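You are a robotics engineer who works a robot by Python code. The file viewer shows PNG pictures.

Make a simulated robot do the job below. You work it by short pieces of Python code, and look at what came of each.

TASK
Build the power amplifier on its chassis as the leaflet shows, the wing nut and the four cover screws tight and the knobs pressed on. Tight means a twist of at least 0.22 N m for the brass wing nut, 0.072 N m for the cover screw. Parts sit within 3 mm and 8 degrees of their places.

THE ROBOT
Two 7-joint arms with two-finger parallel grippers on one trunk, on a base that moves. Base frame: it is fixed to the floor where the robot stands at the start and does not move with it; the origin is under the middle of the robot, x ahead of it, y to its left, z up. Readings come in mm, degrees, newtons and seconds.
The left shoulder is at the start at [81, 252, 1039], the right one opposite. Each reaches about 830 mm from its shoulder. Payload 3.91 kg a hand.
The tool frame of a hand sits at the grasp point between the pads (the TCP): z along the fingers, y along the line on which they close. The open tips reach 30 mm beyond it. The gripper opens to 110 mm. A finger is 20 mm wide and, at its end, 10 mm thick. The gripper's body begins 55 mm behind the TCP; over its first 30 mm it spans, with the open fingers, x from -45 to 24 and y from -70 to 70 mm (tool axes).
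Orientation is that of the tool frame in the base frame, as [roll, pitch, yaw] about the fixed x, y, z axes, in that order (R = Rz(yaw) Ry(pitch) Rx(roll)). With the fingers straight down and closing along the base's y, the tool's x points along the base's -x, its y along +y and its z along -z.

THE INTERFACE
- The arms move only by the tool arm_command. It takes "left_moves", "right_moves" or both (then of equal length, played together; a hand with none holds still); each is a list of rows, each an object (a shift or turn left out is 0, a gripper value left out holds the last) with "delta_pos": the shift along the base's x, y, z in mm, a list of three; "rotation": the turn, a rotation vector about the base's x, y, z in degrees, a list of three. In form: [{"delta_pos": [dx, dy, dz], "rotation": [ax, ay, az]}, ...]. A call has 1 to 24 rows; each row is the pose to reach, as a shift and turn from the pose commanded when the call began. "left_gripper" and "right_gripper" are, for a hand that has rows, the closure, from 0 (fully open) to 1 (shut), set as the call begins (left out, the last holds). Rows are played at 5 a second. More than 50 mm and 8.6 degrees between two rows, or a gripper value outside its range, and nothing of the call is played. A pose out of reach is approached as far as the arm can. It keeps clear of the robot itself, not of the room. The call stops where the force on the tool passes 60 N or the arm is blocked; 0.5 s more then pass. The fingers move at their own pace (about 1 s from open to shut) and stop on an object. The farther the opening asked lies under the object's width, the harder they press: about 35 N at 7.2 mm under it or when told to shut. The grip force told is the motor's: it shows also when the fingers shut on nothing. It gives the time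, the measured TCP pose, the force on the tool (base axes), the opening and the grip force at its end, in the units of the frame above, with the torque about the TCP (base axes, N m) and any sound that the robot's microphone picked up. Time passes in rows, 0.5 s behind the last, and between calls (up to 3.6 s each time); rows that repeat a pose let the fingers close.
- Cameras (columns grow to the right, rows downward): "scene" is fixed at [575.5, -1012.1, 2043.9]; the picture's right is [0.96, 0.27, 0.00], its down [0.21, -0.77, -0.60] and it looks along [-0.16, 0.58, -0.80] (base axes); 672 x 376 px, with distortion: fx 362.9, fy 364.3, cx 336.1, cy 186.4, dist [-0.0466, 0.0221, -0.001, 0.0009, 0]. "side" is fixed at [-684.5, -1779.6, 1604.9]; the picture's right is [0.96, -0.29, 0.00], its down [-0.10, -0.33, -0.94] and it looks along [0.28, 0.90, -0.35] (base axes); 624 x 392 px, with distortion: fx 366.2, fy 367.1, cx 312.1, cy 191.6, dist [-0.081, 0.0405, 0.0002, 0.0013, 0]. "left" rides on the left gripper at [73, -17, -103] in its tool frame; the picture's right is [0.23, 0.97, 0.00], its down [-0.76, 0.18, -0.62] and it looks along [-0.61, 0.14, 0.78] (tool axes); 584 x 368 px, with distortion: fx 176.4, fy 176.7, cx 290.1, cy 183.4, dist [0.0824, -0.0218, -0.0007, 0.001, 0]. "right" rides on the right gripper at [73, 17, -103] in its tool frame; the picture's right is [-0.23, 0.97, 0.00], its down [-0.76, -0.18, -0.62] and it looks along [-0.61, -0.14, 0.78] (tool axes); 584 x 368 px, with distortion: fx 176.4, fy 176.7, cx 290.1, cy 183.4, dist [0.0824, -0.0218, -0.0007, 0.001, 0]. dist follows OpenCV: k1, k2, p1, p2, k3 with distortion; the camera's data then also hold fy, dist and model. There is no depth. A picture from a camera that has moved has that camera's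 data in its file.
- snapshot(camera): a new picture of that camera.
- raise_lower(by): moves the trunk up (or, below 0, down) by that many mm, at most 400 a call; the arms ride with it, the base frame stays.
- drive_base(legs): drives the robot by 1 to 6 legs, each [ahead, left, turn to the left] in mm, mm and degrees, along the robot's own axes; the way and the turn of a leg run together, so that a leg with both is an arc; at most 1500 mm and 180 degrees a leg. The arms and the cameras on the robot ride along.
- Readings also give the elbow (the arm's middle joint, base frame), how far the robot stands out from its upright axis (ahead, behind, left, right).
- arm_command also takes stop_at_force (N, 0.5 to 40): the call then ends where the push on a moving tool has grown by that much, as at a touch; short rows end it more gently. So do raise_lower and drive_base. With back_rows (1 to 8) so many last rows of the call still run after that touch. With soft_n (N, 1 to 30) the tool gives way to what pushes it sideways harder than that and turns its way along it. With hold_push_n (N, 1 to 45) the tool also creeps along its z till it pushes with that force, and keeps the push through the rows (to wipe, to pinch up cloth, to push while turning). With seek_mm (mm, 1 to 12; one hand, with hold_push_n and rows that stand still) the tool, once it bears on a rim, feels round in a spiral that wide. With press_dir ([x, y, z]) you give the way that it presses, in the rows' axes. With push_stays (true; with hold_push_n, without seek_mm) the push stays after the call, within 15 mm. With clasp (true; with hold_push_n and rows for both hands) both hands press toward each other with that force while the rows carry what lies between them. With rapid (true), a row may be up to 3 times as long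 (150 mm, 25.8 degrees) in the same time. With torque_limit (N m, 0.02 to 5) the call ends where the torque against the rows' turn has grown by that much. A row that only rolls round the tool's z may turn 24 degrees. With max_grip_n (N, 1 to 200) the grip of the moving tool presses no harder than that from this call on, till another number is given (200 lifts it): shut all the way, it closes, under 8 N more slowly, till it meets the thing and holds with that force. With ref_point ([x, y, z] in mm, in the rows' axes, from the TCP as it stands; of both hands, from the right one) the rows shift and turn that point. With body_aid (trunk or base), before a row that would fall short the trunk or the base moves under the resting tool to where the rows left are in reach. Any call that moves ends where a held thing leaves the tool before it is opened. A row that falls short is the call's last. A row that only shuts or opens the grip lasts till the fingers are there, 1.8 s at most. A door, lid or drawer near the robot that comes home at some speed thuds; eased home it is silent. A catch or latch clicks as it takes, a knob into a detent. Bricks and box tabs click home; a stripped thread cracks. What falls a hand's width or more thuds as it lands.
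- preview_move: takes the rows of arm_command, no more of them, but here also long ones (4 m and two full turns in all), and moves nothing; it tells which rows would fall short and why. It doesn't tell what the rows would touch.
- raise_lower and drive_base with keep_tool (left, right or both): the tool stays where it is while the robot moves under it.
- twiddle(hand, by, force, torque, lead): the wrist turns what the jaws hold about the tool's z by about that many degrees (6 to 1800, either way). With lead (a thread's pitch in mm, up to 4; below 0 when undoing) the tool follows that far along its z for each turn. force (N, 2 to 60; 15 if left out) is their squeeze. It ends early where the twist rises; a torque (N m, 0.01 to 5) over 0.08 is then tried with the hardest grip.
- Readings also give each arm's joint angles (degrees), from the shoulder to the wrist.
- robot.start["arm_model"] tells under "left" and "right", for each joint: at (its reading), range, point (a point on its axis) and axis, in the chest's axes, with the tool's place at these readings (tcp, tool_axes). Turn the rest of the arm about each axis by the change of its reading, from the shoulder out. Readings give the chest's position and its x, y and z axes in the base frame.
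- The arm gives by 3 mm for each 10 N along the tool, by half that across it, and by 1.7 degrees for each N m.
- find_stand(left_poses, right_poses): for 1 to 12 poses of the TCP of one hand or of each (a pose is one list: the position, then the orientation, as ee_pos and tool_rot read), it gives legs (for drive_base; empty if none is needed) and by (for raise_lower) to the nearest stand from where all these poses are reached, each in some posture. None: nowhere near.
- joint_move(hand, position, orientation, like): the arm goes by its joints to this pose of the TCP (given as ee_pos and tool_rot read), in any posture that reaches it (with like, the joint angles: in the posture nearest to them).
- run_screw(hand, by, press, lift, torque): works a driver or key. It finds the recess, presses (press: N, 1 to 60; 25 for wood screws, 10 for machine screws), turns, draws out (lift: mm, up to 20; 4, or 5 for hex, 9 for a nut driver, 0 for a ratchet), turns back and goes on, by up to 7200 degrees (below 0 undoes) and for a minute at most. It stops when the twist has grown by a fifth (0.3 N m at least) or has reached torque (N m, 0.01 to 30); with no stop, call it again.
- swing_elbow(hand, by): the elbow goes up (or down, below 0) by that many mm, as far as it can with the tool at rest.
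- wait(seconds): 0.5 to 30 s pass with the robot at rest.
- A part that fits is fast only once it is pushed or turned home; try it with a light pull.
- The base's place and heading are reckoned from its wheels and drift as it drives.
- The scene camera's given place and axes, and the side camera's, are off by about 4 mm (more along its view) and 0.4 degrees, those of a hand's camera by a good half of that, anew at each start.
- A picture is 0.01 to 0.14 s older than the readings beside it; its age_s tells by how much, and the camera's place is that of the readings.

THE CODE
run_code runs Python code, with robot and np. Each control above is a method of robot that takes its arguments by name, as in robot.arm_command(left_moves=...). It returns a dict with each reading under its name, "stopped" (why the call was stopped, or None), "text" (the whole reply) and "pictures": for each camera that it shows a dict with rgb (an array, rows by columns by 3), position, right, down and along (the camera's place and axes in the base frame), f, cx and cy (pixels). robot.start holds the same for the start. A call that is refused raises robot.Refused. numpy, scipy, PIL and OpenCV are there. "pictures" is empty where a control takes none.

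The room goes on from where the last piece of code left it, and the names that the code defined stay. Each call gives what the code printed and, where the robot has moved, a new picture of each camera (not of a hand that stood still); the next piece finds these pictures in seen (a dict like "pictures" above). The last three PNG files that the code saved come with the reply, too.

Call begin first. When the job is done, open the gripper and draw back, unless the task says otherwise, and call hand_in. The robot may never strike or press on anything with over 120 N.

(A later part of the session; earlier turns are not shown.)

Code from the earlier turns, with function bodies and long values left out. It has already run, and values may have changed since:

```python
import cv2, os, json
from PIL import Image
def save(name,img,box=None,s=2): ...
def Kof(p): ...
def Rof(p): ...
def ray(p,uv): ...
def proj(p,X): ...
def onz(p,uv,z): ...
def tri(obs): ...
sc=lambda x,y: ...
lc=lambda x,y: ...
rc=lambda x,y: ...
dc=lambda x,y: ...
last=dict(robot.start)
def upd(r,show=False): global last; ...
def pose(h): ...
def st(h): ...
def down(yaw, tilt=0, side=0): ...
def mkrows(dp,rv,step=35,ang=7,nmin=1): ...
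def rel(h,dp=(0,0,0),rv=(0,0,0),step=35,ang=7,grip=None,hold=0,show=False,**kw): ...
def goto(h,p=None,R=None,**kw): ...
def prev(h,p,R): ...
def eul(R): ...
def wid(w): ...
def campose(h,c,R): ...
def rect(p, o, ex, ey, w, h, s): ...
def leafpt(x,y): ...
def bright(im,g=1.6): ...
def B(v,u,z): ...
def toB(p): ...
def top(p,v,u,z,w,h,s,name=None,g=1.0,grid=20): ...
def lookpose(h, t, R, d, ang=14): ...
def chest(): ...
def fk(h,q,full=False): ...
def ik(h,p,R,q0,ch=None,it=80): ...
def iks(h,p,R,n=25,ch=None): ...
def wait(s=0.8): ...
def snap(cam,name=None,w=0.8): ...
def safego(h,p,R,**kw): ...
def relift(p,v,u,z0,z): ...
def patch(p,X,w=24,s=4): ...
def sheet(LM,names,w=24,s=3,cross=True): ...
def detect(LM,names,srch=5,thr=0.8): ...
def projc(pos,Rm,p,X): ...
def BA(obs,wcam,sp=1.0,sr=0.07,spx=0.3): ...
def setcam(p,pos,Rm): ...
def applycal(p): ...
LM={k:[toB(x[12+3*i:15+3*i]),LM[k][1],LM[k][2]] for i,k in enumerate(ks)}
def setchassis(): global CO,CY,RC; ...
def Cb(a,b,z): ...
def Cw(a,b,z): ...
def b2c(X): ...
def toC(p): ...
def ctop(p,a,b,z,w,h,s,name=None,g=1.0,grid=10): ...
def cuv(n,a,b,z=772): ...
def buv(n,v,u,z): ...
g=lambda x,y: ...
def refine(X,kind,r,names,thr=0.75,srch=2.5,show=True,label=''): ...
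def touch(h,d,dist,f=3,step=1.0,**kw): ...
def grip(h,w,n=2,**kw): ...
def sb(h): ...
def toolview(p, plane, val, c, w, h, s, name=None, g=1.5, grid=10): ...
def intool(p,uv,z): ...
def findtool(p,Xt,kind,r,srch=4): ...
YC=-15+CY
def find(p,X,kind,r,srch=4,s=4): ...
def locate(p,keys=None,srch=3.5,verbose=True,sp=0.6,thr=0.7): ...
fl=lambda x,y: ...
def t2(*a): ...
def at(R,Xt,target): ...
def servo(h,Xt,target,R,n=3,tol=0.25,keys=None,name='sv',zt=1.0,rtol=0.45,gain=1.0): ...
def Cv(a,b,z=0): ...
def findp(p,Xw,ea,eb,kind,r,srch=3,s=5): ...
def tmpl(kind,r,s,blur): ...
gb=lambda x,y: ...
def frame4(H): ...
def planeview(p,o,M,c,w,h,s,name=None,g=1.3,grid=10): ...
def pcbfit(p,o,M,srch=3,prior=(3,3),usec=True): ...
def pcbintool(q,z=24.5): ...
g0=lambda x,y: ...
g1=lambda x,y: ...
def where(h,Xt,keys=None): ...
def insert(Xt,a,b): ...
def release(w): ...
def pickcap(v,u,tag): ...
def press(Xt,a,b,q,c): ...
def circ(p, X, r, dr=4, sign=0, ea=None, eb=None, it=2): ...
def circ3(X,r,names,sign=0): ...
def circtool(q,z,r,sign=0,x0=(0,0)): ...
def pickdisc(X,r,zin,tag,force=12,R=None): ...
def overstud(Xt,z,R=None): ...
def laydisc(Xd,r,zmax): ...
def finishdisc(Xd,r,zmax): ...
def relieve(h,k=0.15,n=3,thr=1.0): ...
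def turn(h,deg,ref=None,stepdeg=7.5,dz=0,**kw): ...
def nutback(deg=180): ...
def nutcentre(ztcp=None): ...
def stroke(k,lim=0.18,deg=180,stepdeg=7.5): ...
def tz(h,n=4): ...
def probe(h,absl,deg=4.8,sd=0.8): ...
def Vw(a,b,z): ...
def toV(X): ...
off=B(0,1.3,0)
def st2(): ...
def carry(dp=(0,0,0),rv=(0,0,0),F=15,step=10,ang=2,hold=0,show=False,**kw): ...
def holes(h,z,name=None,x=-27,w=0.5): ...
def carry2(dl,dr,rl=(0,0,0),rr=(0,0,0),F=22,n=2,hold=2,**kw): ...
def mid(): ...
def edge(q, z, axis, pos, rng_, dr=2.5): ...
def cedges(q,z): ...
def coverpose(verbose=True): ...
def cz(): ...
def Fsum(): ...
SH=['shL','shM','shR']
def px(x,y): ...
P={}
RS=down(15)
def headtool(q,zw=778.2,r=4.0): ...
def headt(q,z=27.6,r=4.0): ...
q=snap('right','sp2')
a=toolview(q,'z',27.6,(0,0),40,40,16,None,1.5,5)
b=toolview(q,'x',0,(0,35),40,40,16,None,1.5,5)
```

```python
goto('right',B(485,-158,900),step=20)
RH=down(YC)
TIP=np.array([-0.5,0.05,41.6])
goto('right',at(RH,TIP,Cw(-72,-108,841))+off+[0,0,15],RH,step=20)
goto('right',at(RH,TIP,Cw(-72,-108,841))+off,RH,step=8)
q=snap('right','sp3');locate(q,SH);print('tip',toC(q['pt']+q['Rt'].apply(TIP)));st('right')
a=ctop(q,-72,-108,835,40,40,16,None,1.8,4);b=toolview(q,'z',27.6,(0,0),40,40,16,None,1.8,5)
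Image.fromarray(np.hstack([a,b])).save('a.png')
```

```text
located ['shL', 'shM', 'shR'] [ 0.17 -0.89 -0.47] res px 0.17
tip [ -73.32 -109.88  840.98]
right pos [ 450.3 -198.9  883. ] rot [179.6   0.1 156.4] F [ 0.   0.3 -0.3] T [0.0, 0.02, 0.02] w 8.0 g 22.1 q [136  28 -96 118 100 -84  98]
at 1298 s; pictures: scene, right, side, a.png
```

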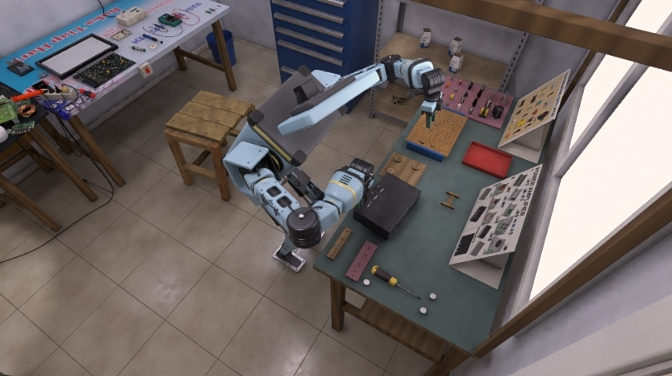

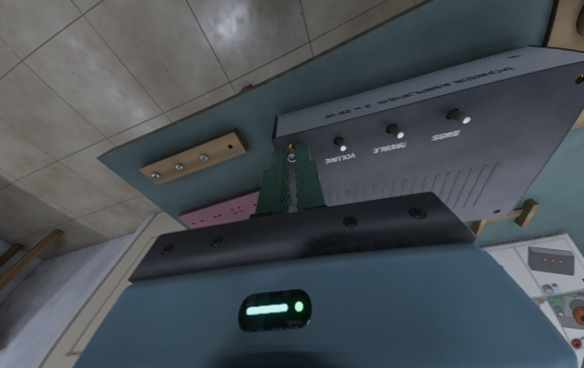

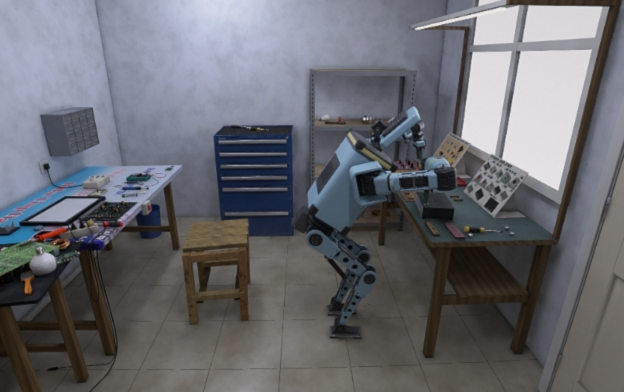

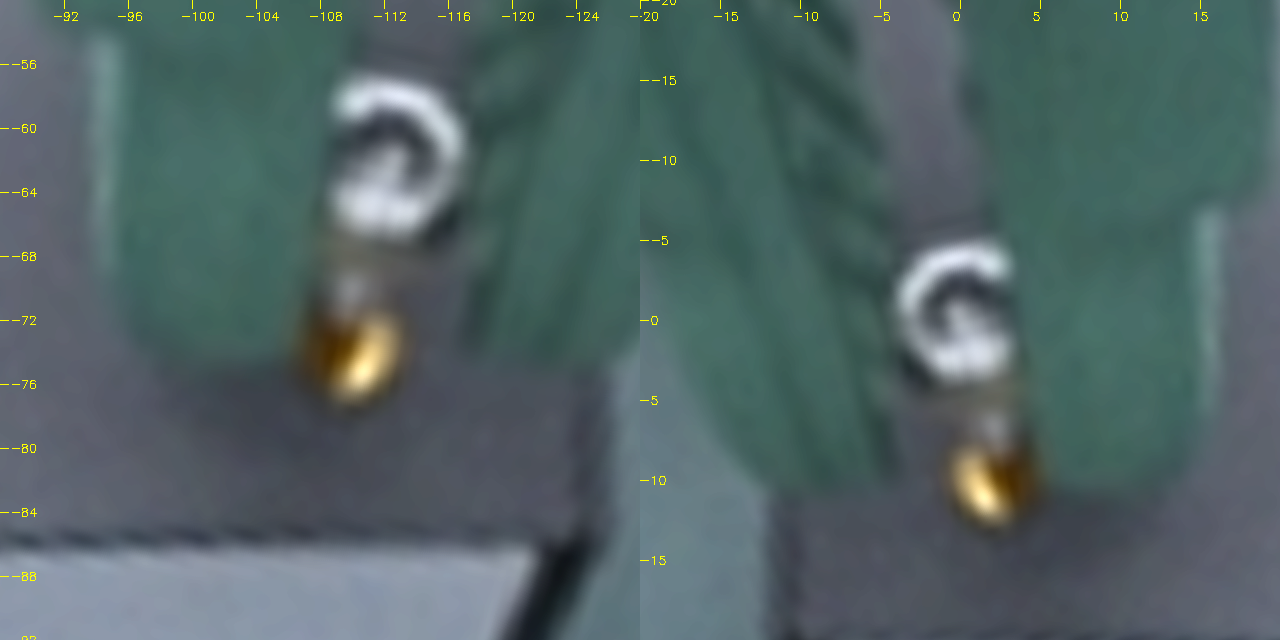

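```python
rel('right',[0,0,30]);goto('right',B(500,-260,930),down(0))
ims=[];RV=down(YC+180)
RV=down(YC-90)
for i,(a,b) in enumerate([(72,108),(-72,108),(-67.9,24.85),(-67.9,-65.37),(-72,-108),(72,-108)]):
    p=campose('left',Cw(a,b,835+152)+off,RV)
    if i==0: goto('left',p+[0,0,40],RV,grip=wid(60))
    if safego('left',p,RV):
        q=snap('left','hv%d'%i);locate(q,SH)
        ims.append(ctop(q,a,b,835,20,20,15,None,1.6,4));print(i,toC(q['position']))
Image.fromarray(np.hstack(ims)).save('a.png')
```

```text
located ['shL', 'shM', 'shR'] [ 0.25 -0.27 -0.2 ] res px 0.46
0 [ 71.65 107.71 988.47]
located ['shL', 'shM'] [-0.15 -0.1   0.52] res px 0.12
1 [-71.67 109.86 986.96]
located ['shL', 'shM', 'shR'] [ 0.43 -0.94 -0.06] res px 0.15
2 [-68.36  25.72 988.03]
located ['shR'] [-0.54 -0.92 -0.  ] res px 0.02
3 [-67.64 -65.81 987.93]
no landmarks
4 [ -71.51 -106.45  986.76]
SKIP left hand would fall short: row 1 (row 1: the arm would meet the robot's body; short by 100.0 mm and 0.0 degrees; no clear posture reaches the last pose from here; it does with the base 0.0 mm ahead and -100.0 to the left; it does with the tool turned by [-12.
at 1313 s; pictures: scene, right, left, side, a.png
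```

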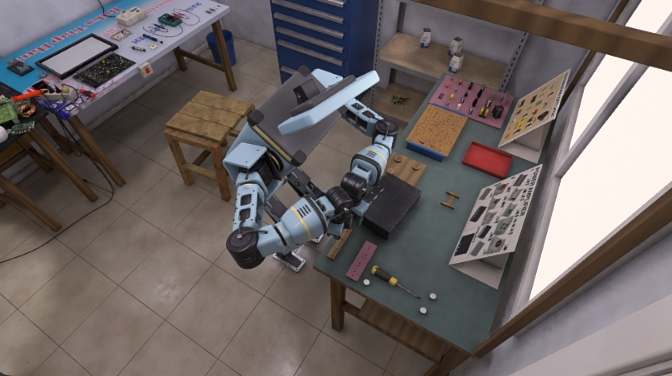

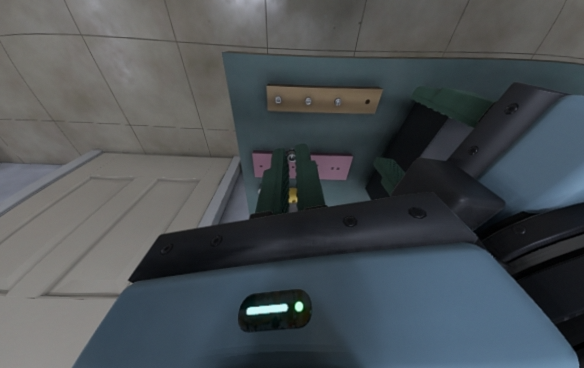

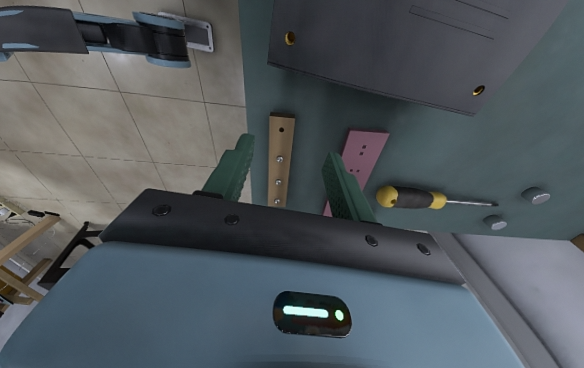

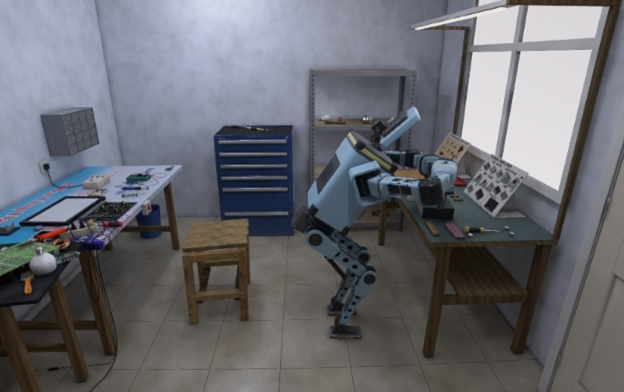

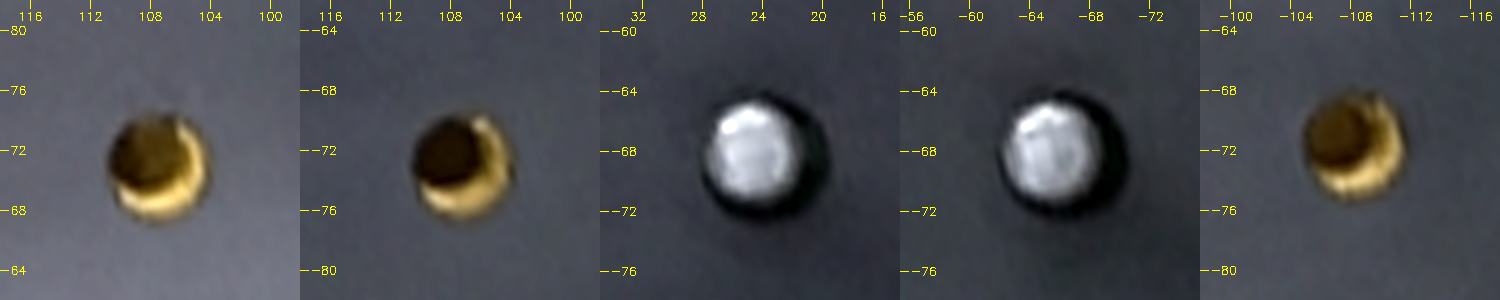

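```python
goto('left',Cw(-60,-40,900))
safego('right',B(540,-380,990),down(0))
goto('left',Cw(-100,0,900),down(YC),grip=wid(12))
goto('left',Cw(-100,0,850)+off,step=10,stop_at_force=6)
q=snap('left','nd0');locate(q,SH);print(toC(q['pt']))
Fs=[]
for i in range(14):
    rel('left',Cv(0.5 if i else 2.5,0,0),hold=3);F=RC.inv().apply(toB(last['left_mean force']));print(toC(pose('left')[0]),F)
    if F[0]<-6: break
q=snap('left','nd1');locate(q,SH);print(toC(q['pt']))
rel('left',Cv(-6,0,0),step=2)
```

```text
no landmarks
[-99.71   2.02 850.12]
[-95.64   1.88 851.5 ] [ 0.27 -0.09  0.39]
[-95.73   1.84 851.5 ] [-0.16  0.03 -0.44]
[-95.68   1.97 851.5 ] [0.09 0.05 0.07]
[-95.18   1.32 849.2 ] [-1.03  0.34  0.34]
[-95.18   1.32 849.2 ] [-1.15  0.62 -0.06]
[-94.69   1.2  849.3 ] [-2.72  0.3   0.05]
[-94.6    1.24 849.3 ] [-3.38  0.47  0.48]
[-94.6    1.24 849.3 ] [-5.47 -0.16 -0.06]
[-94.6    1.24 849.3 ] [-5.28 -0.38  0.08]
[-94.56   1.15 849.3 ] [-6.46  1.18  0.7 ]
located ['shR'] [-0.5  -0.76  0.03] res px 0.09
[-95.08   0.08 849.56]
at 1333 s; pictures: scene, right, left, side
```

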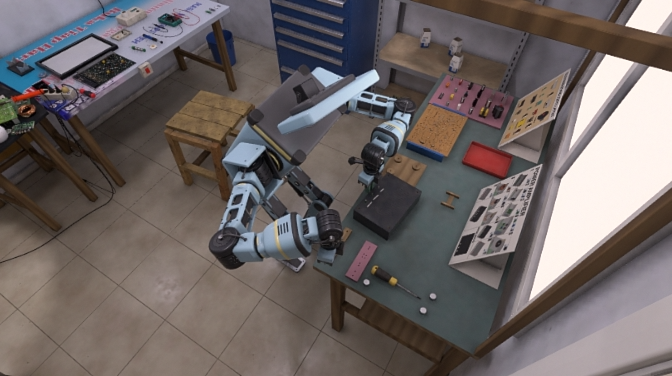

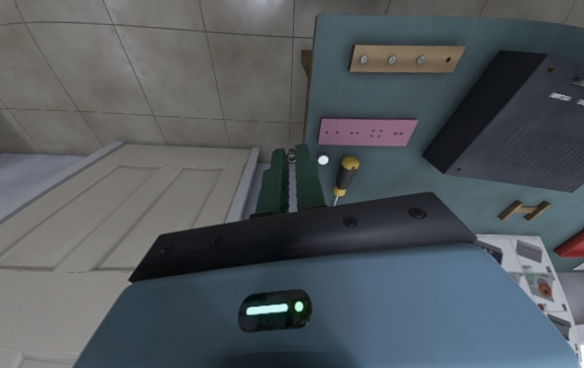

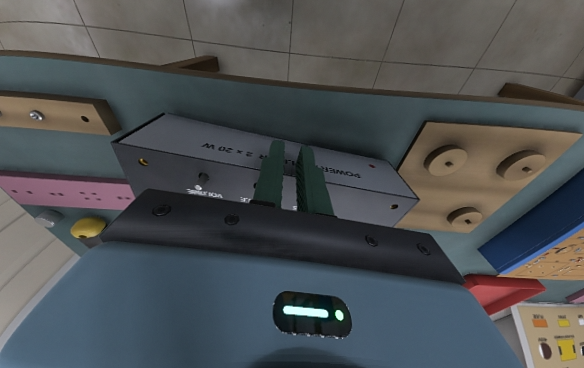

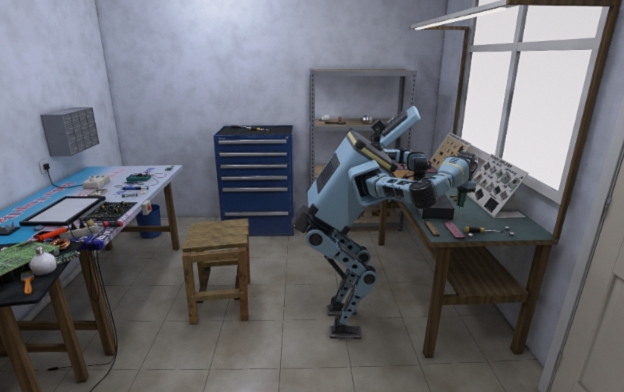

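```python
goto('left',Cw(-101,0,900),step=15)
def holeviews(L,name='a.png',RV=None):
    ims=[];RV=RV or down(YC-90)
    for i,(a,b) in enumerate(L):
        p=campose('left',Cw(a,b,835+155)+off,RV)
        if safego('left',p,RV,grip=wid(60)):
            q=snap('left','hv%d'%i);locate(q,SH,verbose=False)
            ims.append(ctop(q,a,b,835,20,20,15,None,1.6,4))
    Image.fromarray(np.hstack(ims)).save(name)
goto('left',Cw(-60,20,900),down(YC-90))
holeviews([(72,108),(-72,108),(-67.9,-20.3),(-72,-108),(72,-108)])
```

```text
SKIP left hand would fall short: row 1 (row 1: the arm would meet the robot's body; short by 102.0 mm and 0.0 degrees; no clear posture reaches the last pose from here; it does with the base 0.0 mm ahead and -100.0 to the left; it does with the tool turned by [-12.
at 1345 s; pictures: scene, left, side, a.png
```

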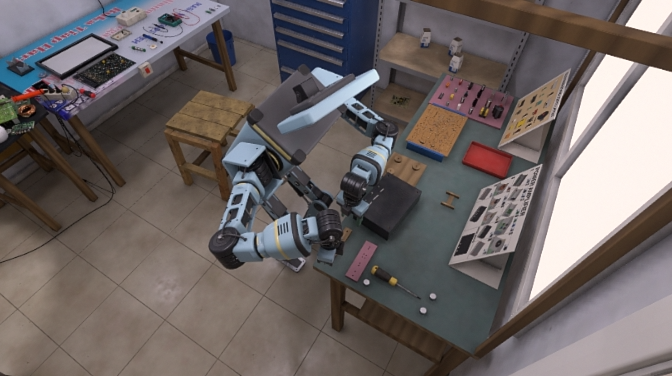

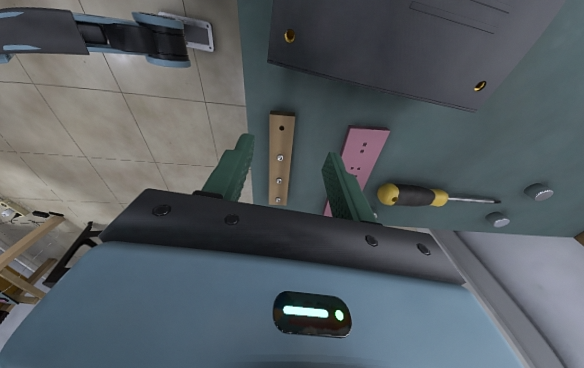

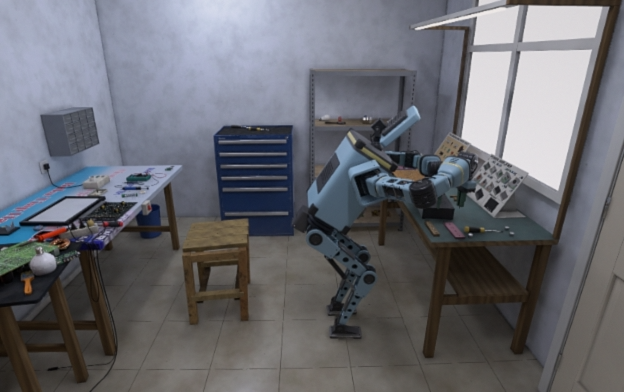

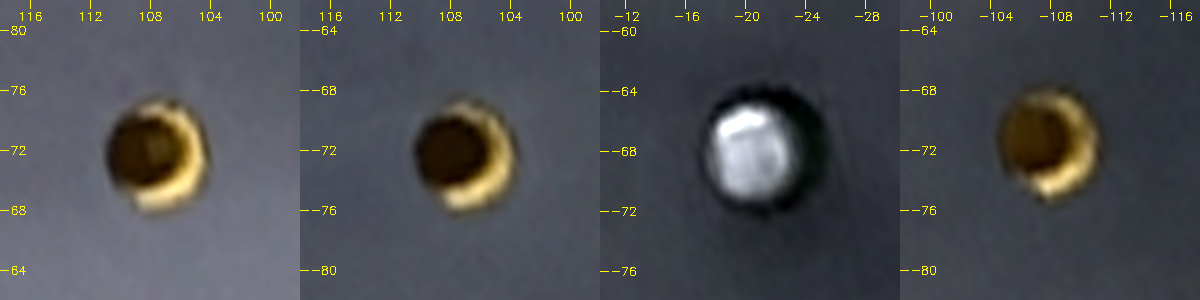

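```python
print(prev('left',Cw(0,-140,850),down(YC-90))[:200])
if safego('left',Cw(0,-141,895)+off,down(YC-90),grip=wid(30)):
    goto('left',Cw(0,-140,850)+off,step=10,stop_at_force=6)
    def covoff():
        q=snap('left','nd2',0.5);n=locate(q,['shR'],verbose=False,thr=0.6)
        o=[]
        for a in (72,-72):
            f=circ(q,Cw(a,-108.5,835),3.4,1.5,0,it=3);o.append(toC(f[0])[:2])
        f=find(q,*LM['shR']);s=b2c(f[2])[:2] if f else None
        return q,np.array(o),s
    q,o,s=covoff();print(toC(q['pt']),o,s)
    ctop(q,-40,-90,835,90,110,8,'a.png',1.6,10)
```

```text
every row is in reach
[   0.76 -138.3   852.08] [[  73.42 -106.21]
 [ -70.47 -106.62]] None
at 1349 s; pictures: scene, left, side, a.png
```

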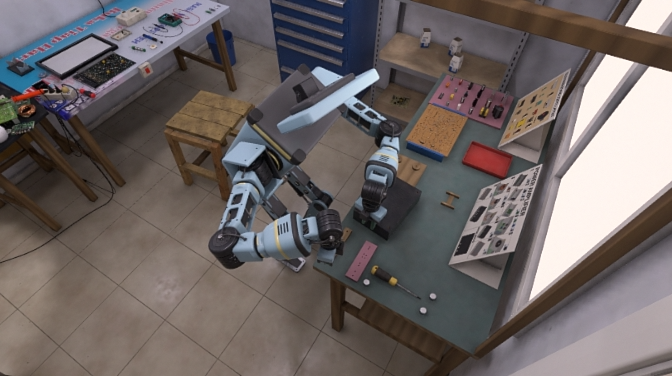

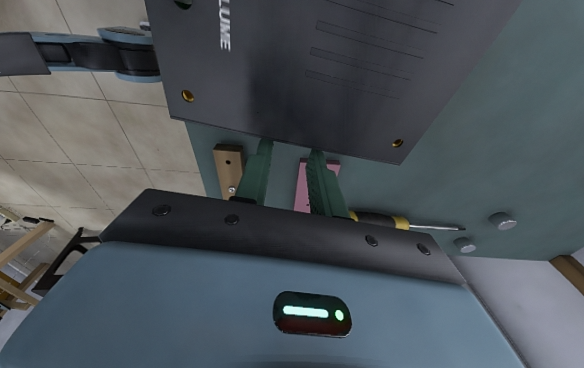

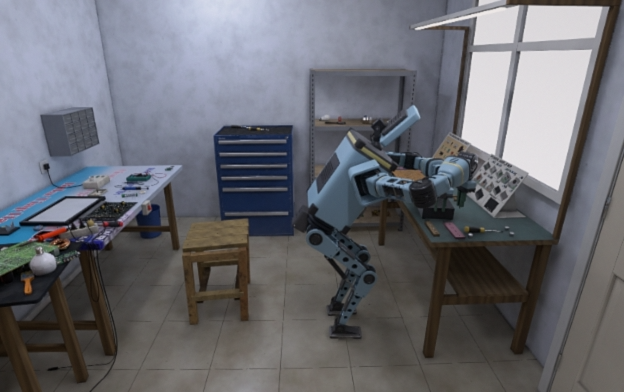

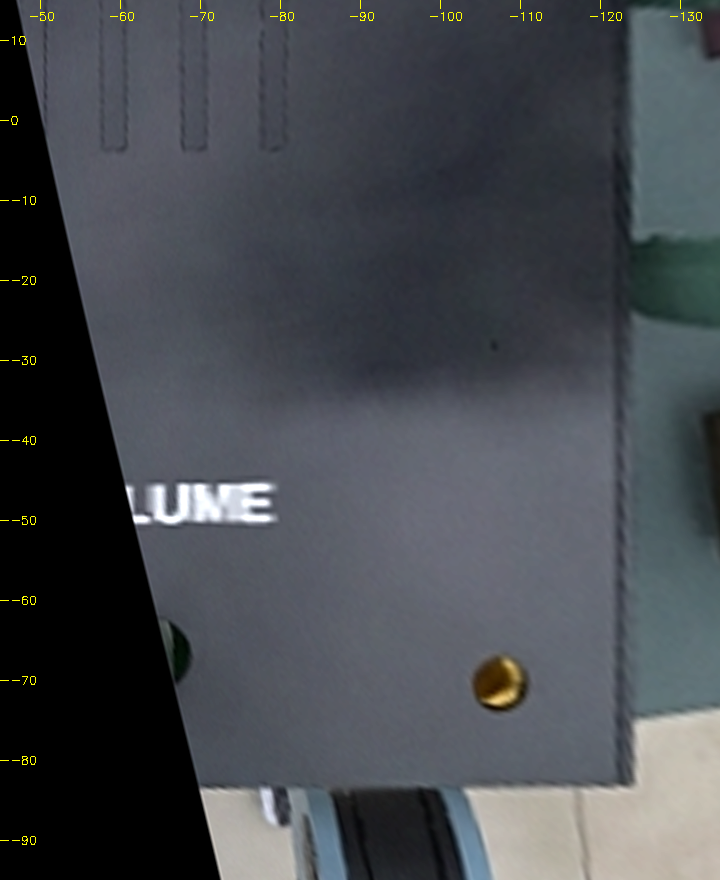

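```python
q0=snap('left','nd3',0.5)
def shift(q0,q1,Xw,ex,ey,w=16,s=6):
    qq=dict(q0);qq['rgb']=q1['rgb']
    a=rect(q0,Xw,ex,ey,w,w,s).astype(np.float32).mean(2);b=rect(qq,Xw,ex,ey,w+12,w+12,s).astype(np.float32).mean(2)
    c=cv2.matchTemplate(b,a,cv2.TM_CCOEFF_NORMED);iy,ix=np.unravel_index(c.argmax(),c.shape)
    ix=min(max(ix,1),c.shape[1]-2);iy=min(max(iy,1),c.shape[0]-2)
    f=lambda a,b,d:0.5*(a-d)/(a-2*b+d-1e-9)
    return np.array([(ix+f(*c[iy,ix-1:ix+2])-6*s)/s,(iy+f(*c[iy-1:iy+2,ix])-6*s)/s]),c.max()
ea,eb=Cv(1,0,0),Cv(0,1,0)
Xs=onz(q0,(228,162),776);Xc=Cw(-78,-118,835);Xl=Cw(-48,-74,835);print(toB(Xs))
def covmove():
    q=snap('left','nd4',0.3);s,c1=shift(q0,q,Xs,ea,eb,14);c,c2=shift(q0,q,Xc,ea,eb,24);l,c3=shift(q0,q,Xl,ea,eb,12)
    return -s,c-s,l-s,min(c1,c2,c3)
for i in range(22):
    rel('left',Cv(0,2.5 if i==0 else 0.35,0),hold=2);F=RC.inv().apply(toB(last['left_mean force']))
    t,c,l,cc=covmove();print(i,'tool',t,'cover',c,l,'F',F,round(cc,2))
    if F[1]<-7 or (l[1]+c[1])/2>0.8: break
rel('left',Cv(0,-4,0),step=2);print(covmove())
```

```text
[ 486.12 -159.13  776.  ]
Traceback (most recent call last):
  File "code140", line 16, in <module>
    t,c,l,cc=covmove();print(i,'tool',t,'cover',c,l,'F',F,round(cc,2))
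             ~~~~~~~^^
  File "code140", line 12, in covmove
    q=snap('left','nd4',0.3);s,c1=shift(q0,q,Xs,ea,eb,14);c,c2=shift(q0,q,Xc,ea,eb,24);l,c3=shift(q0,q,Xl,ea,eb,12)
  File "code22", line 3, in snap
    if w: wait(w)
          ~~~~^^^
  File "code22", line 1, in wait
    def wait(s=0.8): return upd(robot.wait(seconds=s))
                                ~~~~~~~~~~^^^^^^^^^^^
Refused: 0.3 is not a number from 0.5 to 30
at 1350 s; pictures: scene, side
```

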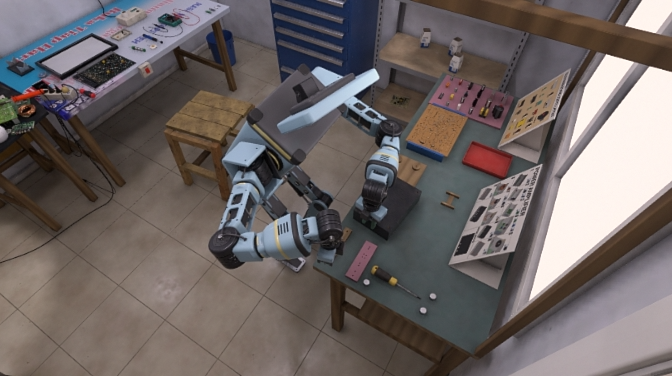

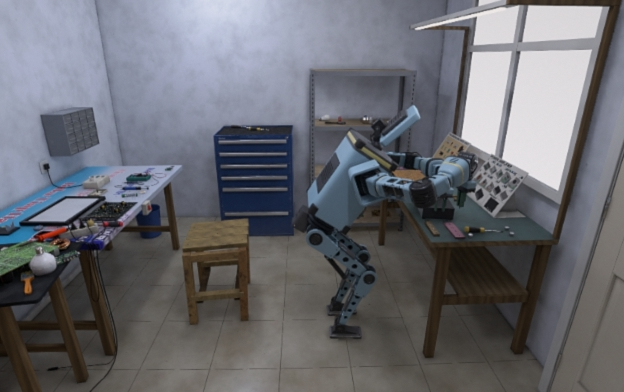

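```python
def covmove():
    q=snap('left','nd4',0.5);s,c1=shift(q0,q,Xs,ea,eb,14);c,c2=shift(q0,q,Xc,ea,eb,24);l,c3=shift(q0,q,Xl,ea,eb,12)
    return -s,c-s,l-s,min(c1,c2,c3)
print(covmove())
for i in range(22):
    rel('left',Cv(0,0.35,0),hold=2);F=RC.inv().apply(toB(last['left_mean force']))
    t,c,l,cc=covmove();print(i,'tool',t,'cover',c,l,'F',F,round(cc,2))
    if F[1]<-7 or (l[1]+c[1])/2>0.8: break
rel('left',Cv(0,-4,0),step=2);print(covmove())
```

```text
(array([0.27, 2.76]), array([-0.03, -0.02]), array([-0.14, -0.06]), np.float32(0.9851816))
0 tool [0.23 2.69] cover [-0.04 -0.04] [-0.16 -0.08] F [ 0.11 -0.04  0.34] 0.98
1 tool [0.26 2.72] cover [-0.03 -0.04] [-0.15 -0.09] F [ 0.08 -0.12 -0.09] 0.98
2 tool [0.26 2.71] cover [ 0.02 -0.06] [-0.14 -0.09] F [ 0.08  0.33 -0.2 ] 0.98
3 tool [0.44 4.2 ] cover [0.01 0.02] [-0.01 -0.01] F [-0.11 -0.03 -0.42] 0.98
4 tool [0.44 4.18] cover [ 0.03 -0.02] [-0.01 -0.02] F [-0.07  0.48 -0.2 ] 0.98
5 tool [0.45 4.19] cover [0.02 0.02] [-0.01 -0.02] F [-0.06 -0.43 -0.36] 0.98
6 tool [0.45 4.18] cover [0.03 0.  ] [-0.01 -0.03] F [0.02 0.08 0.22] 0.98
7 tool [-0.21  4.26] cover [-0.07  0.18] [-0.14  0.01] F [ 0.24 -0.92  0.3 ] 0.98
8 tool [0.37 4.8 ] cover [0.07 0.66] [-0.06  0.56] F [-0.14 -0.79 -0.09] 0.97
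9 tool [0.37 4.82] cover [0.04 0.66] [-0.07  0.57] F [ 0.01 -0.53  0.05] 0.97
10 tool [-0.29  5.06] cover [-0.07  1.12] [-0.19  0.88] F [ 0.42 -1.62  0.34] 0.97
(array([-0.17,  1.81]), array([-0.16,  1.09]), array([-0.14,  0.95]), np.float32(0.9790068))
at 1365 s; pictures: scene, side
```

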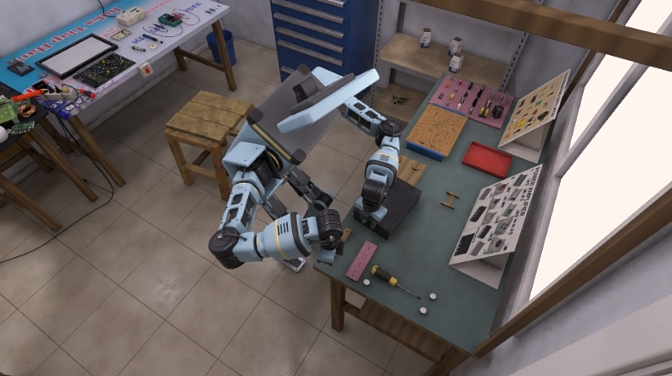

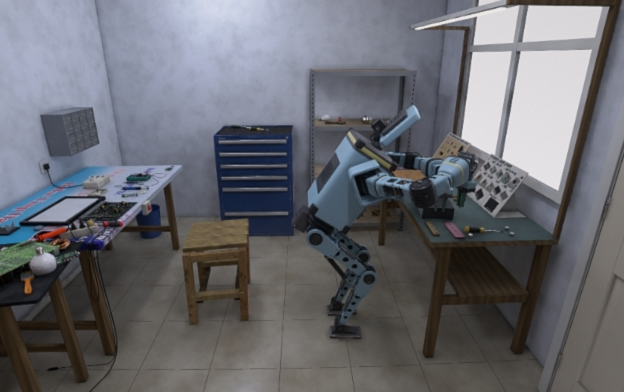

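```python
rel('left',Cv(0,-3,45),step=12)
holeviews([(-72,-108),(-67.9,-20.3),(-72,108),(72,108)])
goto('left',B(650,380,1000),down(-15,10))
```

```text
at 1378 s; pictures: scene, left, side, a.png
```

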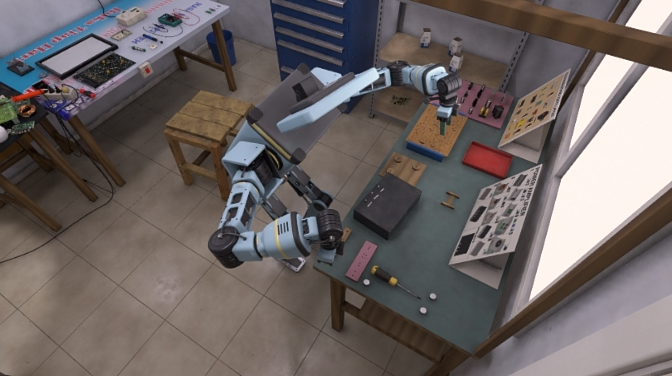

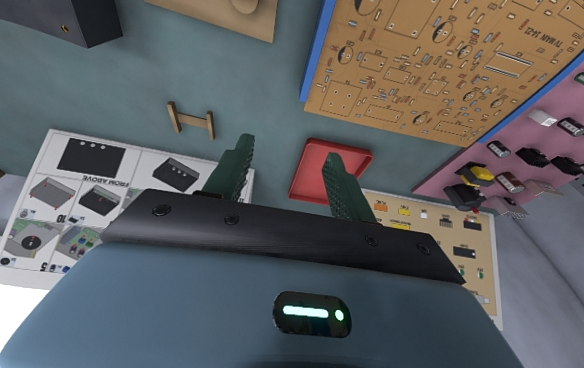

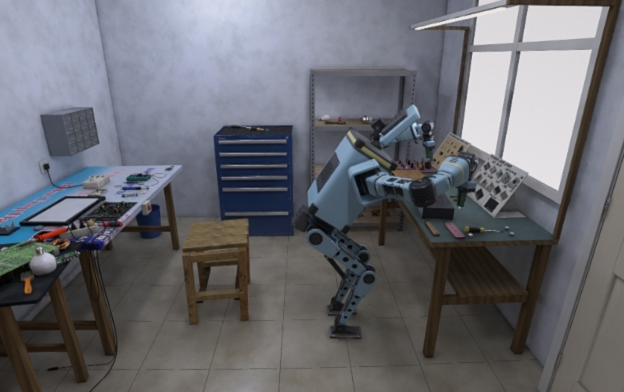

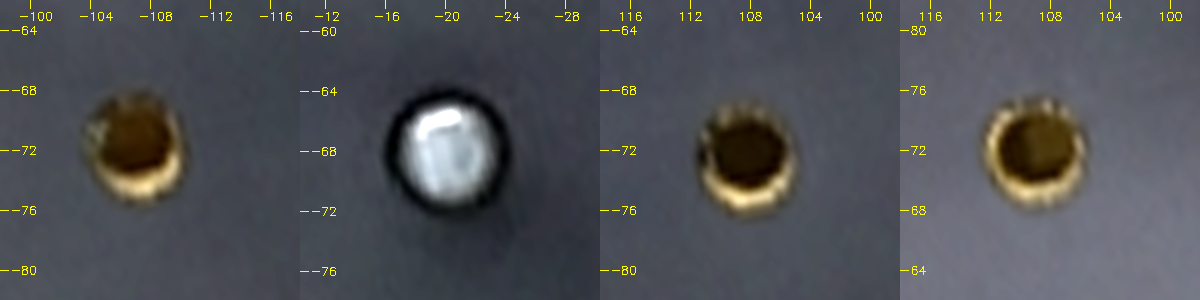

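```python
goto('right',at(RH,TIP,Cw(-72,-108,880))+off,RH,step=25)
goto('right',at(RH,TIP,Cw(-72,-108,838))+off,RH,step=8)
tg=Cw(-72,-107.8,837)
q=servo('right',TIP,tg,RH,n=5,tol=0.3,keys=SH,name='sp3')
a=ctop(q,-72,-108,835,40,40,16,None,1.8,4);b=toolview(q,'z',27.6,(0,0),40,40,16,None,1.8,5)
Image.fromarray(np.hstack([a,b])).save('a.png')
r=touch('right',[0,0,-1],9,3.0,0.4);st('right')
q=snap('right','sp4');locate(q,SH);print('tip',toC(q['pt']+q['Rt'].apply(TIP)),last['right_mean force'])
a=ctop(q,-72,-108,835,40,40,16,None,1.8,4);b=toolview(q,'z',27.6,(0,0),40,40,16,None,1.8,5)
Image.fromarray(np.hstack([a,b])).save('b.png')
```

```text
located ['shL', 'shM', 'shR'] [-0.4  -1.88 -0.12] res px 0.13
 err C [-0.32  0.48  0.33] rot [-0.34  0.25  0.37]
located ['shL', 'shM', 'shR'] [-0.33 -1.97 -0.13] res px 0.17
 err C [ 0.3 -0.2  0.3] rot [-0.04 -0.25 -0.1 ]
located ['shL', 'shM', 'shR'] [ 0.22 -0.95 -0.68] res px 0.16
 err C [-0.24  0.64  0.31] rot [-0.1  -0.19 -0.08]
located ['shL', 'shM', 'shR'] [-0.39 -1.36  0.41] res px 0.17
 err C [ 0.21 -0.24  0.5 ] rot [-0.08 -0.22 -0.14]
located ['shL', 'shM', 'shR'] [-0.   -1.41 -0.05] res px 0.21
 err C [ 0.37 -0.1  -0.88] rot [-0.04 -0.17 -0.13]
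located ['shL', 'shM', 'shR'] [-0.58 -1.47  0.33] res px 0.18
 err C [-0.5  -0.81  0.36] rot [-0.04 -0.22 -0.11]
STOPPED: stopped in row 19 (right hand): the force on the tool changed by as much as was asked; the commanded pose now lies on the row's line, as far along as the tool got
right pos [ 452.8 -196.1  871.9] rot [180.   -0.2 156.8] F [-0.5 -0.6  0.4] T [0.02, -0.02, -0.02] w 8.1 g 22.1 q [135  28 -97 118  98 -84  97]
located ['shL', 'shM', 'shR'] [ 0.79 -1.77  0.08] res px 0.14
tip [ -71.77 -107.65  830.11] [0.36, -0.19, 0.77]
at 1393 s; pictures: scene, right, side, a.png, b.png
```

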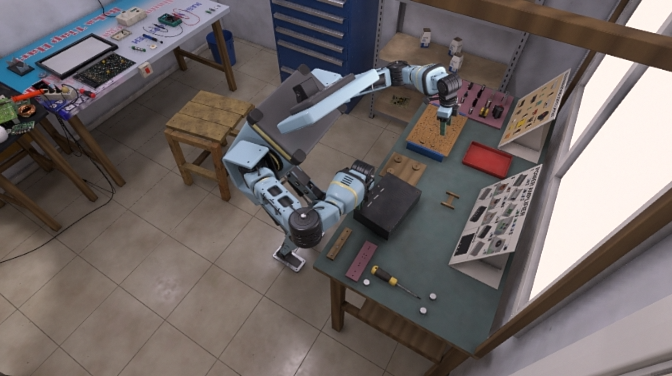

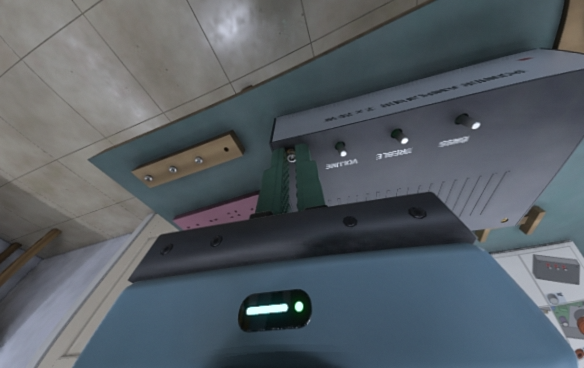

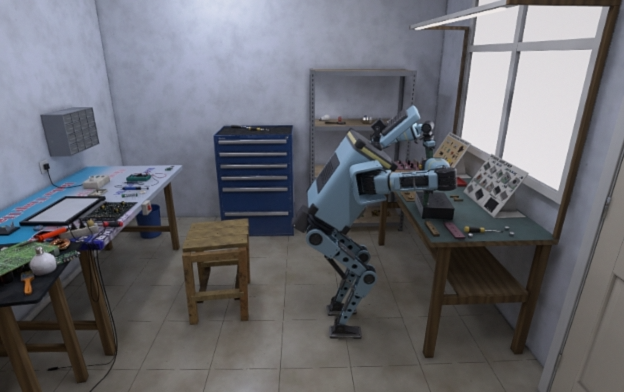

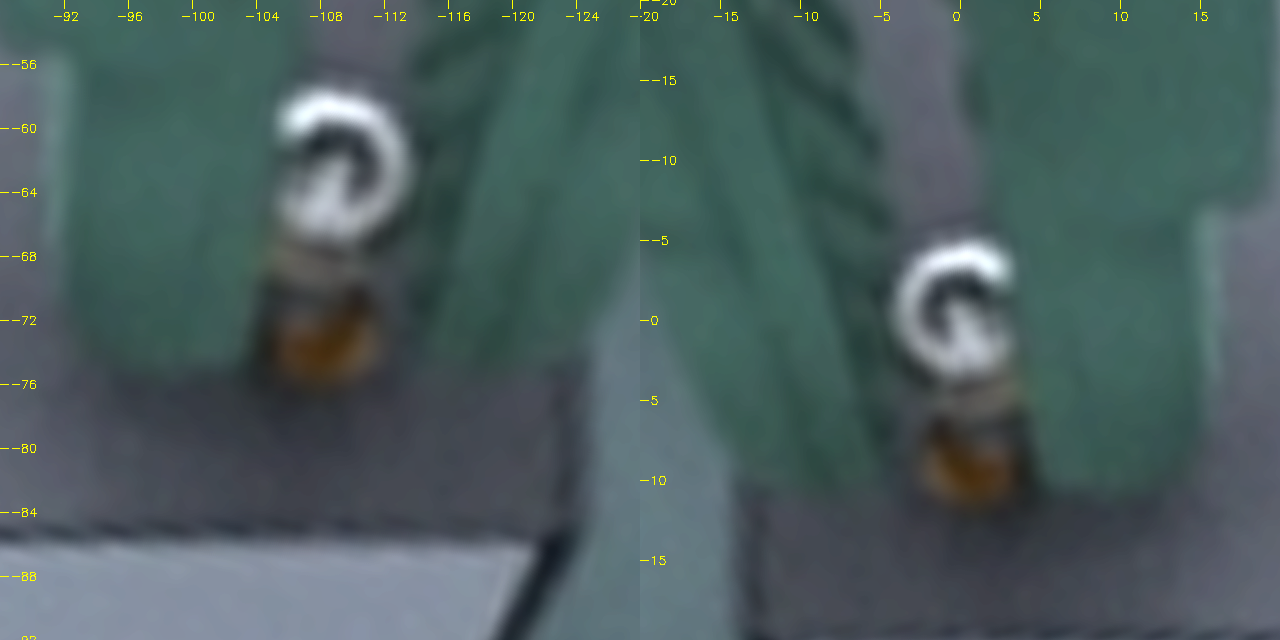

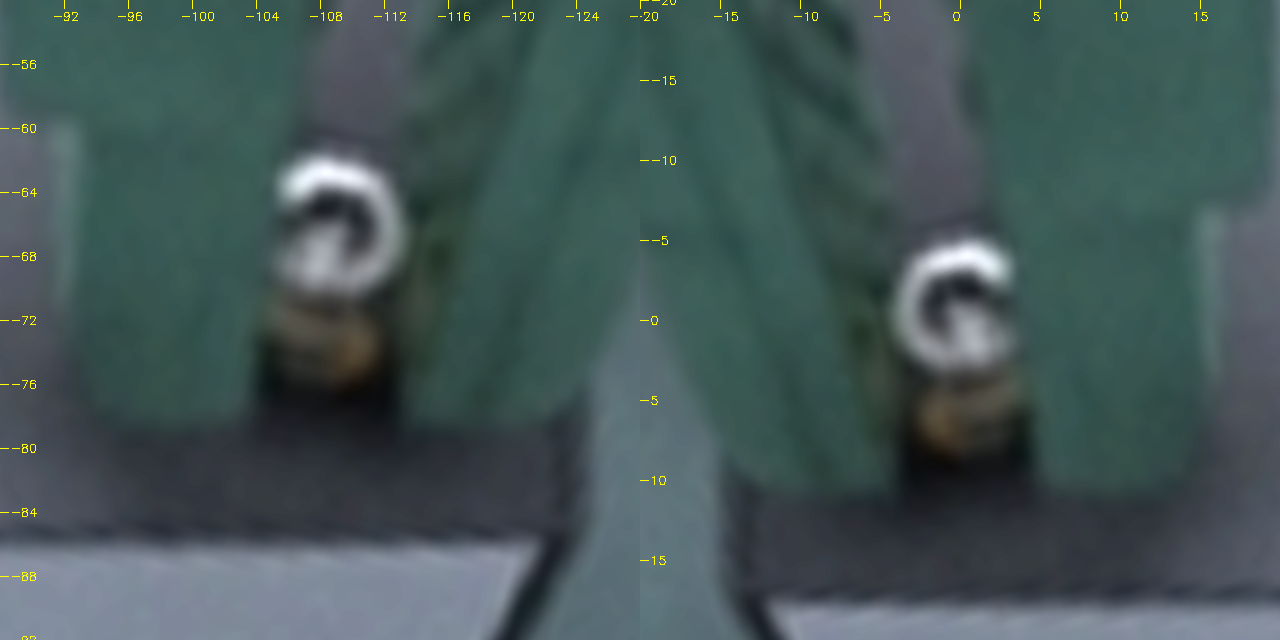

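```python
z0=last['right_ee_pos'][2]
r=turn('right',240,pose('right')[1].apply([-0.5,0,0]),12,hold_push_n=3,torque_limit=0.15);st('right');print(r['text'][:100])
wait(1.0);print(last['right_mean force'],last['right_ee_pos'])
for i in range(5):
    rel('right',[0,0,0.5],hold=3);print(last['right_mean force'],last['right_ee_pos'])
    if last['right_mean force'][2]<-2.5: break
q=snap('right','sp5');toolview(q,'z',27.6,(0,0),40,40,16,'a.png',1.8,5)
```

```text
>> right hand out of reach, approached as far as the arm can: row 8 (row 8: joint 1, 7 at its end (1 is at the shoulder); short by 0.0 mm and 4.0 degrees)
right pos [ 455.3 -198.4  877.8] rot [-179.6   -0.5   64.6] F [-0.2 -1.2  0.1] T [0.03, 0.0, -0.01] w 8.1 g 22.5 q [ 169   13 -133  117  126  -49  174]
clock: 1395.5
left_ee_pos: [727.4, 198.4, 1000.1]
left_tool_rot: [179.7, 10.1, 164.8]
left_contact_f
[0.18, 0.2, -0.33] [455.4, -195.8, 878.9]
[-0.06, -0.1, -0.06] [455.0, -195.8, 879.5]
[0.17, 0.02, 0.11] [455.1, -195.8, 879.5]
[-0.14, 0.02, 0.17] [455.0, -195.7, 879.5]
[-0.02, 0.22, -0.02] [455.4, -197.9, 880.4]
[0.17, 0.39, 0.18] [455.4, -197.9, 880.4]
at 1402 s; pictures: scene, right, side, a.png
```

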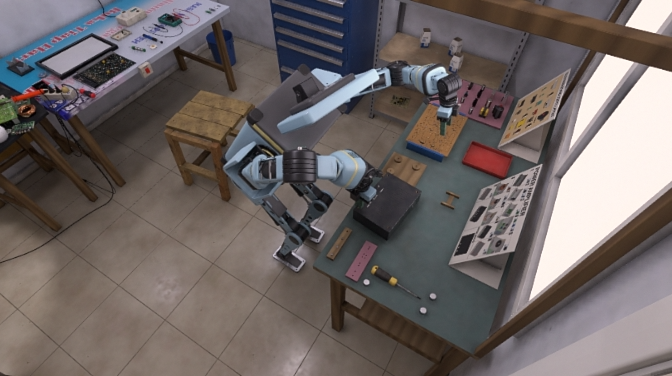

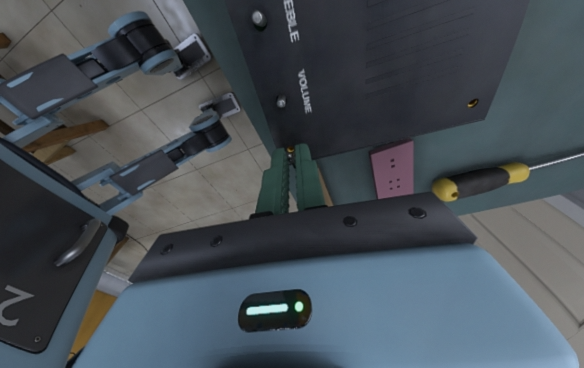

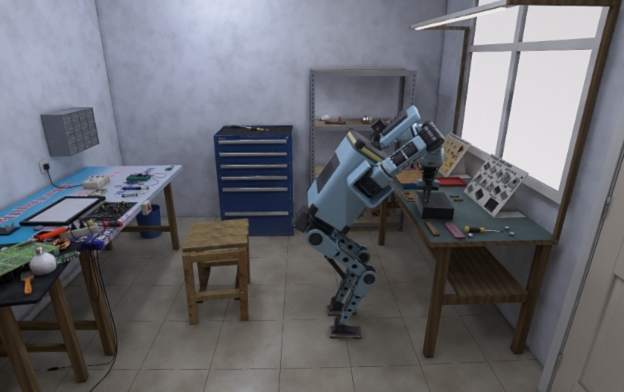

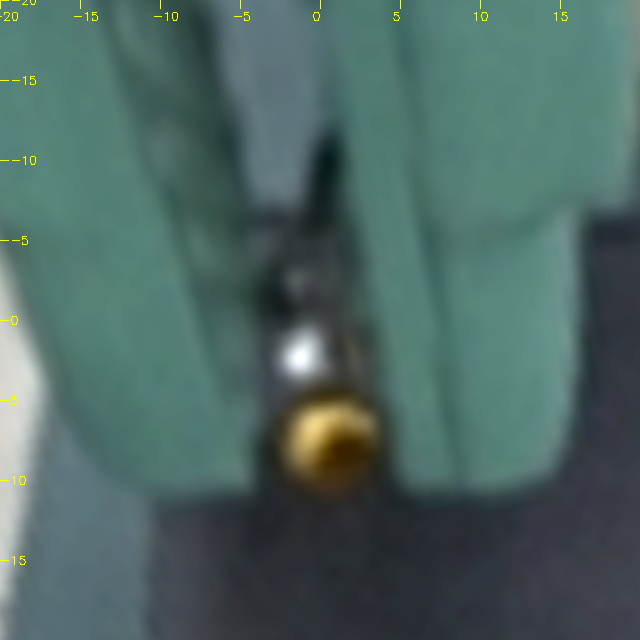

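```python
rel('right',[0,0,35],step=8)
goto('right',None,down(60))
st('right')
upd(robot.swing_elbow(hand='right',by=-150));st('right')
q=snap('right','sp6')
a=toolview(q,'z',27.6,(0,0),40,40,16,None,1.8,5);b=toolview(q,'x',0,(0,30),40,40,16,None,1.8,5)
Image.fromarray(np.hstack([a,b])).save('a.png')
```

```text
right pos [ 454.9 -197.8  915.6] rot [ 179.7    0.3 -120. ] F [-0.8 -0.4  0.3] T [-0.01, 0.0, 0.01] w 8.1 g 22.2 q [141  28 -97 116 105 -84  12]
right pos [ 454.8 -198.   915.8] rot [ 179.6    0.3 -120.3] F [ 0.4  0.5 -0.2] T [0.0, -0.01, -0.01] w 8.1 g 22.1 q [ 112   23  -65  116   90 -112   16]
at 1413 s; pictures: scene, right, side, a.png
```

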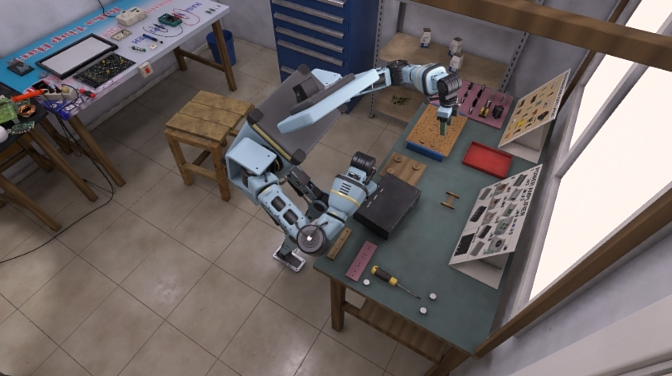

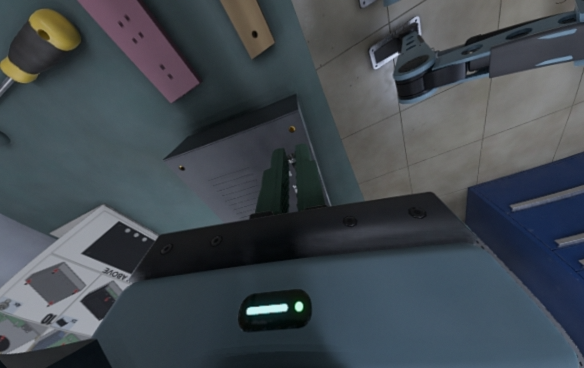

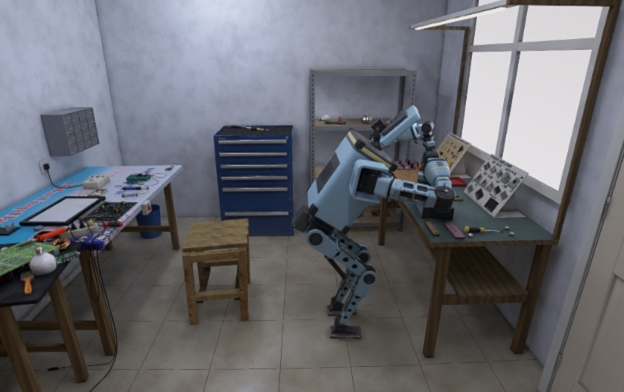

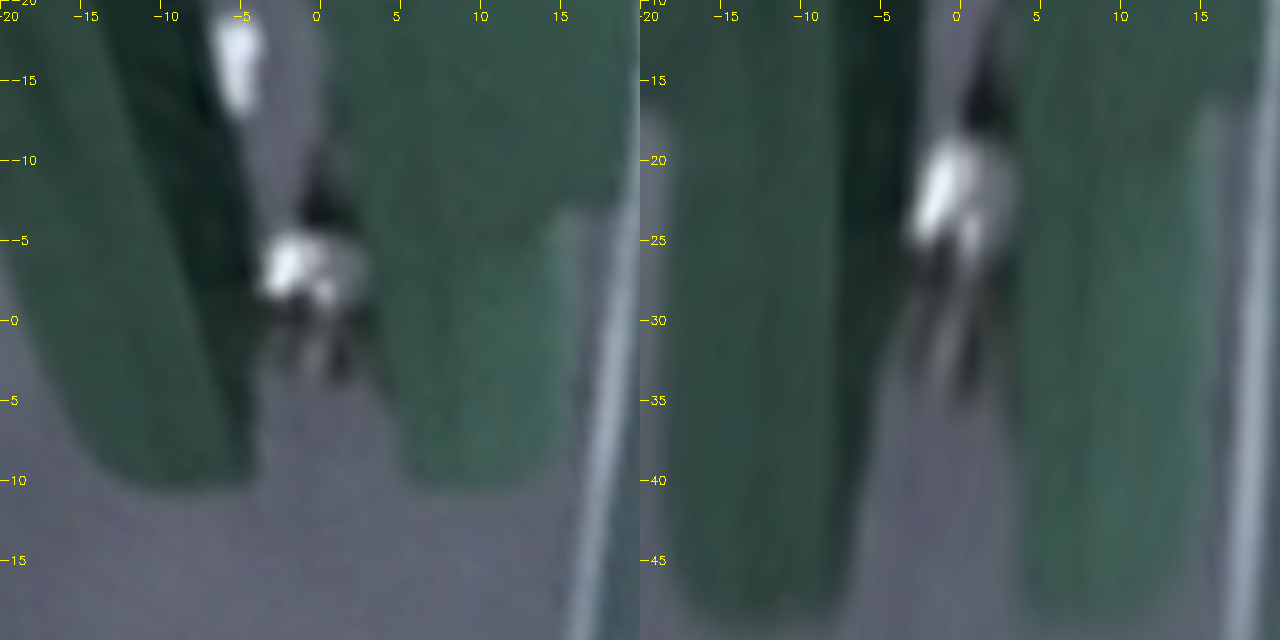

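```python
goto('right',B(560,-90,1010),down(0))
goto('right',B(560,-90,1010),down(-15));st('right')
T=pose('right')[0]+[0,0,-34]
R=down(-105,62);p=lookpose('left',T,R,195,ang=12);print(toB(p))
print(prev('left',p+B(0,80,0),R)[:300])
if safego('left',p+B(0,80,0),R,grip=wid(100)):
    safego('left',p,R,step=15,stop_at_force=8)
    ql=snap('left','sd0');qr=snap('right','sd0r',0);st('left')
    qq=dict(ql);qq['pt']=qr['pt'];qq['Rt']=qr['Rt']
    im=bright(rect(ql,qr['pt']+qr['Rt'].apply([0,0,32]),qr['Rt'].apply([1,0,0]),qr['Rt'].apply([0,0,1]),40,40,20),1.5)
    Image.fromarray(im).save('a.png')
```

```text
right pos [ 517.5 -231.4 1009.8] rot [179.8  -0.1 165.2] F [-0.7 -0.3 -0.4] T [0.01, -0.03, -0.04] w 8.1 g 22.4 q [ 142   26  -85   97  108 -100   74]
[ 576.76  -27.35 1045.65]
every row is in reach
left pos [ 550.  -176.5 1045.5] rot [-180.    62.4   75. ] F [ 0.2 -0.2  0. ] T [0.01, -0.01, 0.02] w 100.3 g 0.0 q [112  27 -57 101 105 -60 -21]
at 1424 s; pictures: scene, right, left, side, a.png
```

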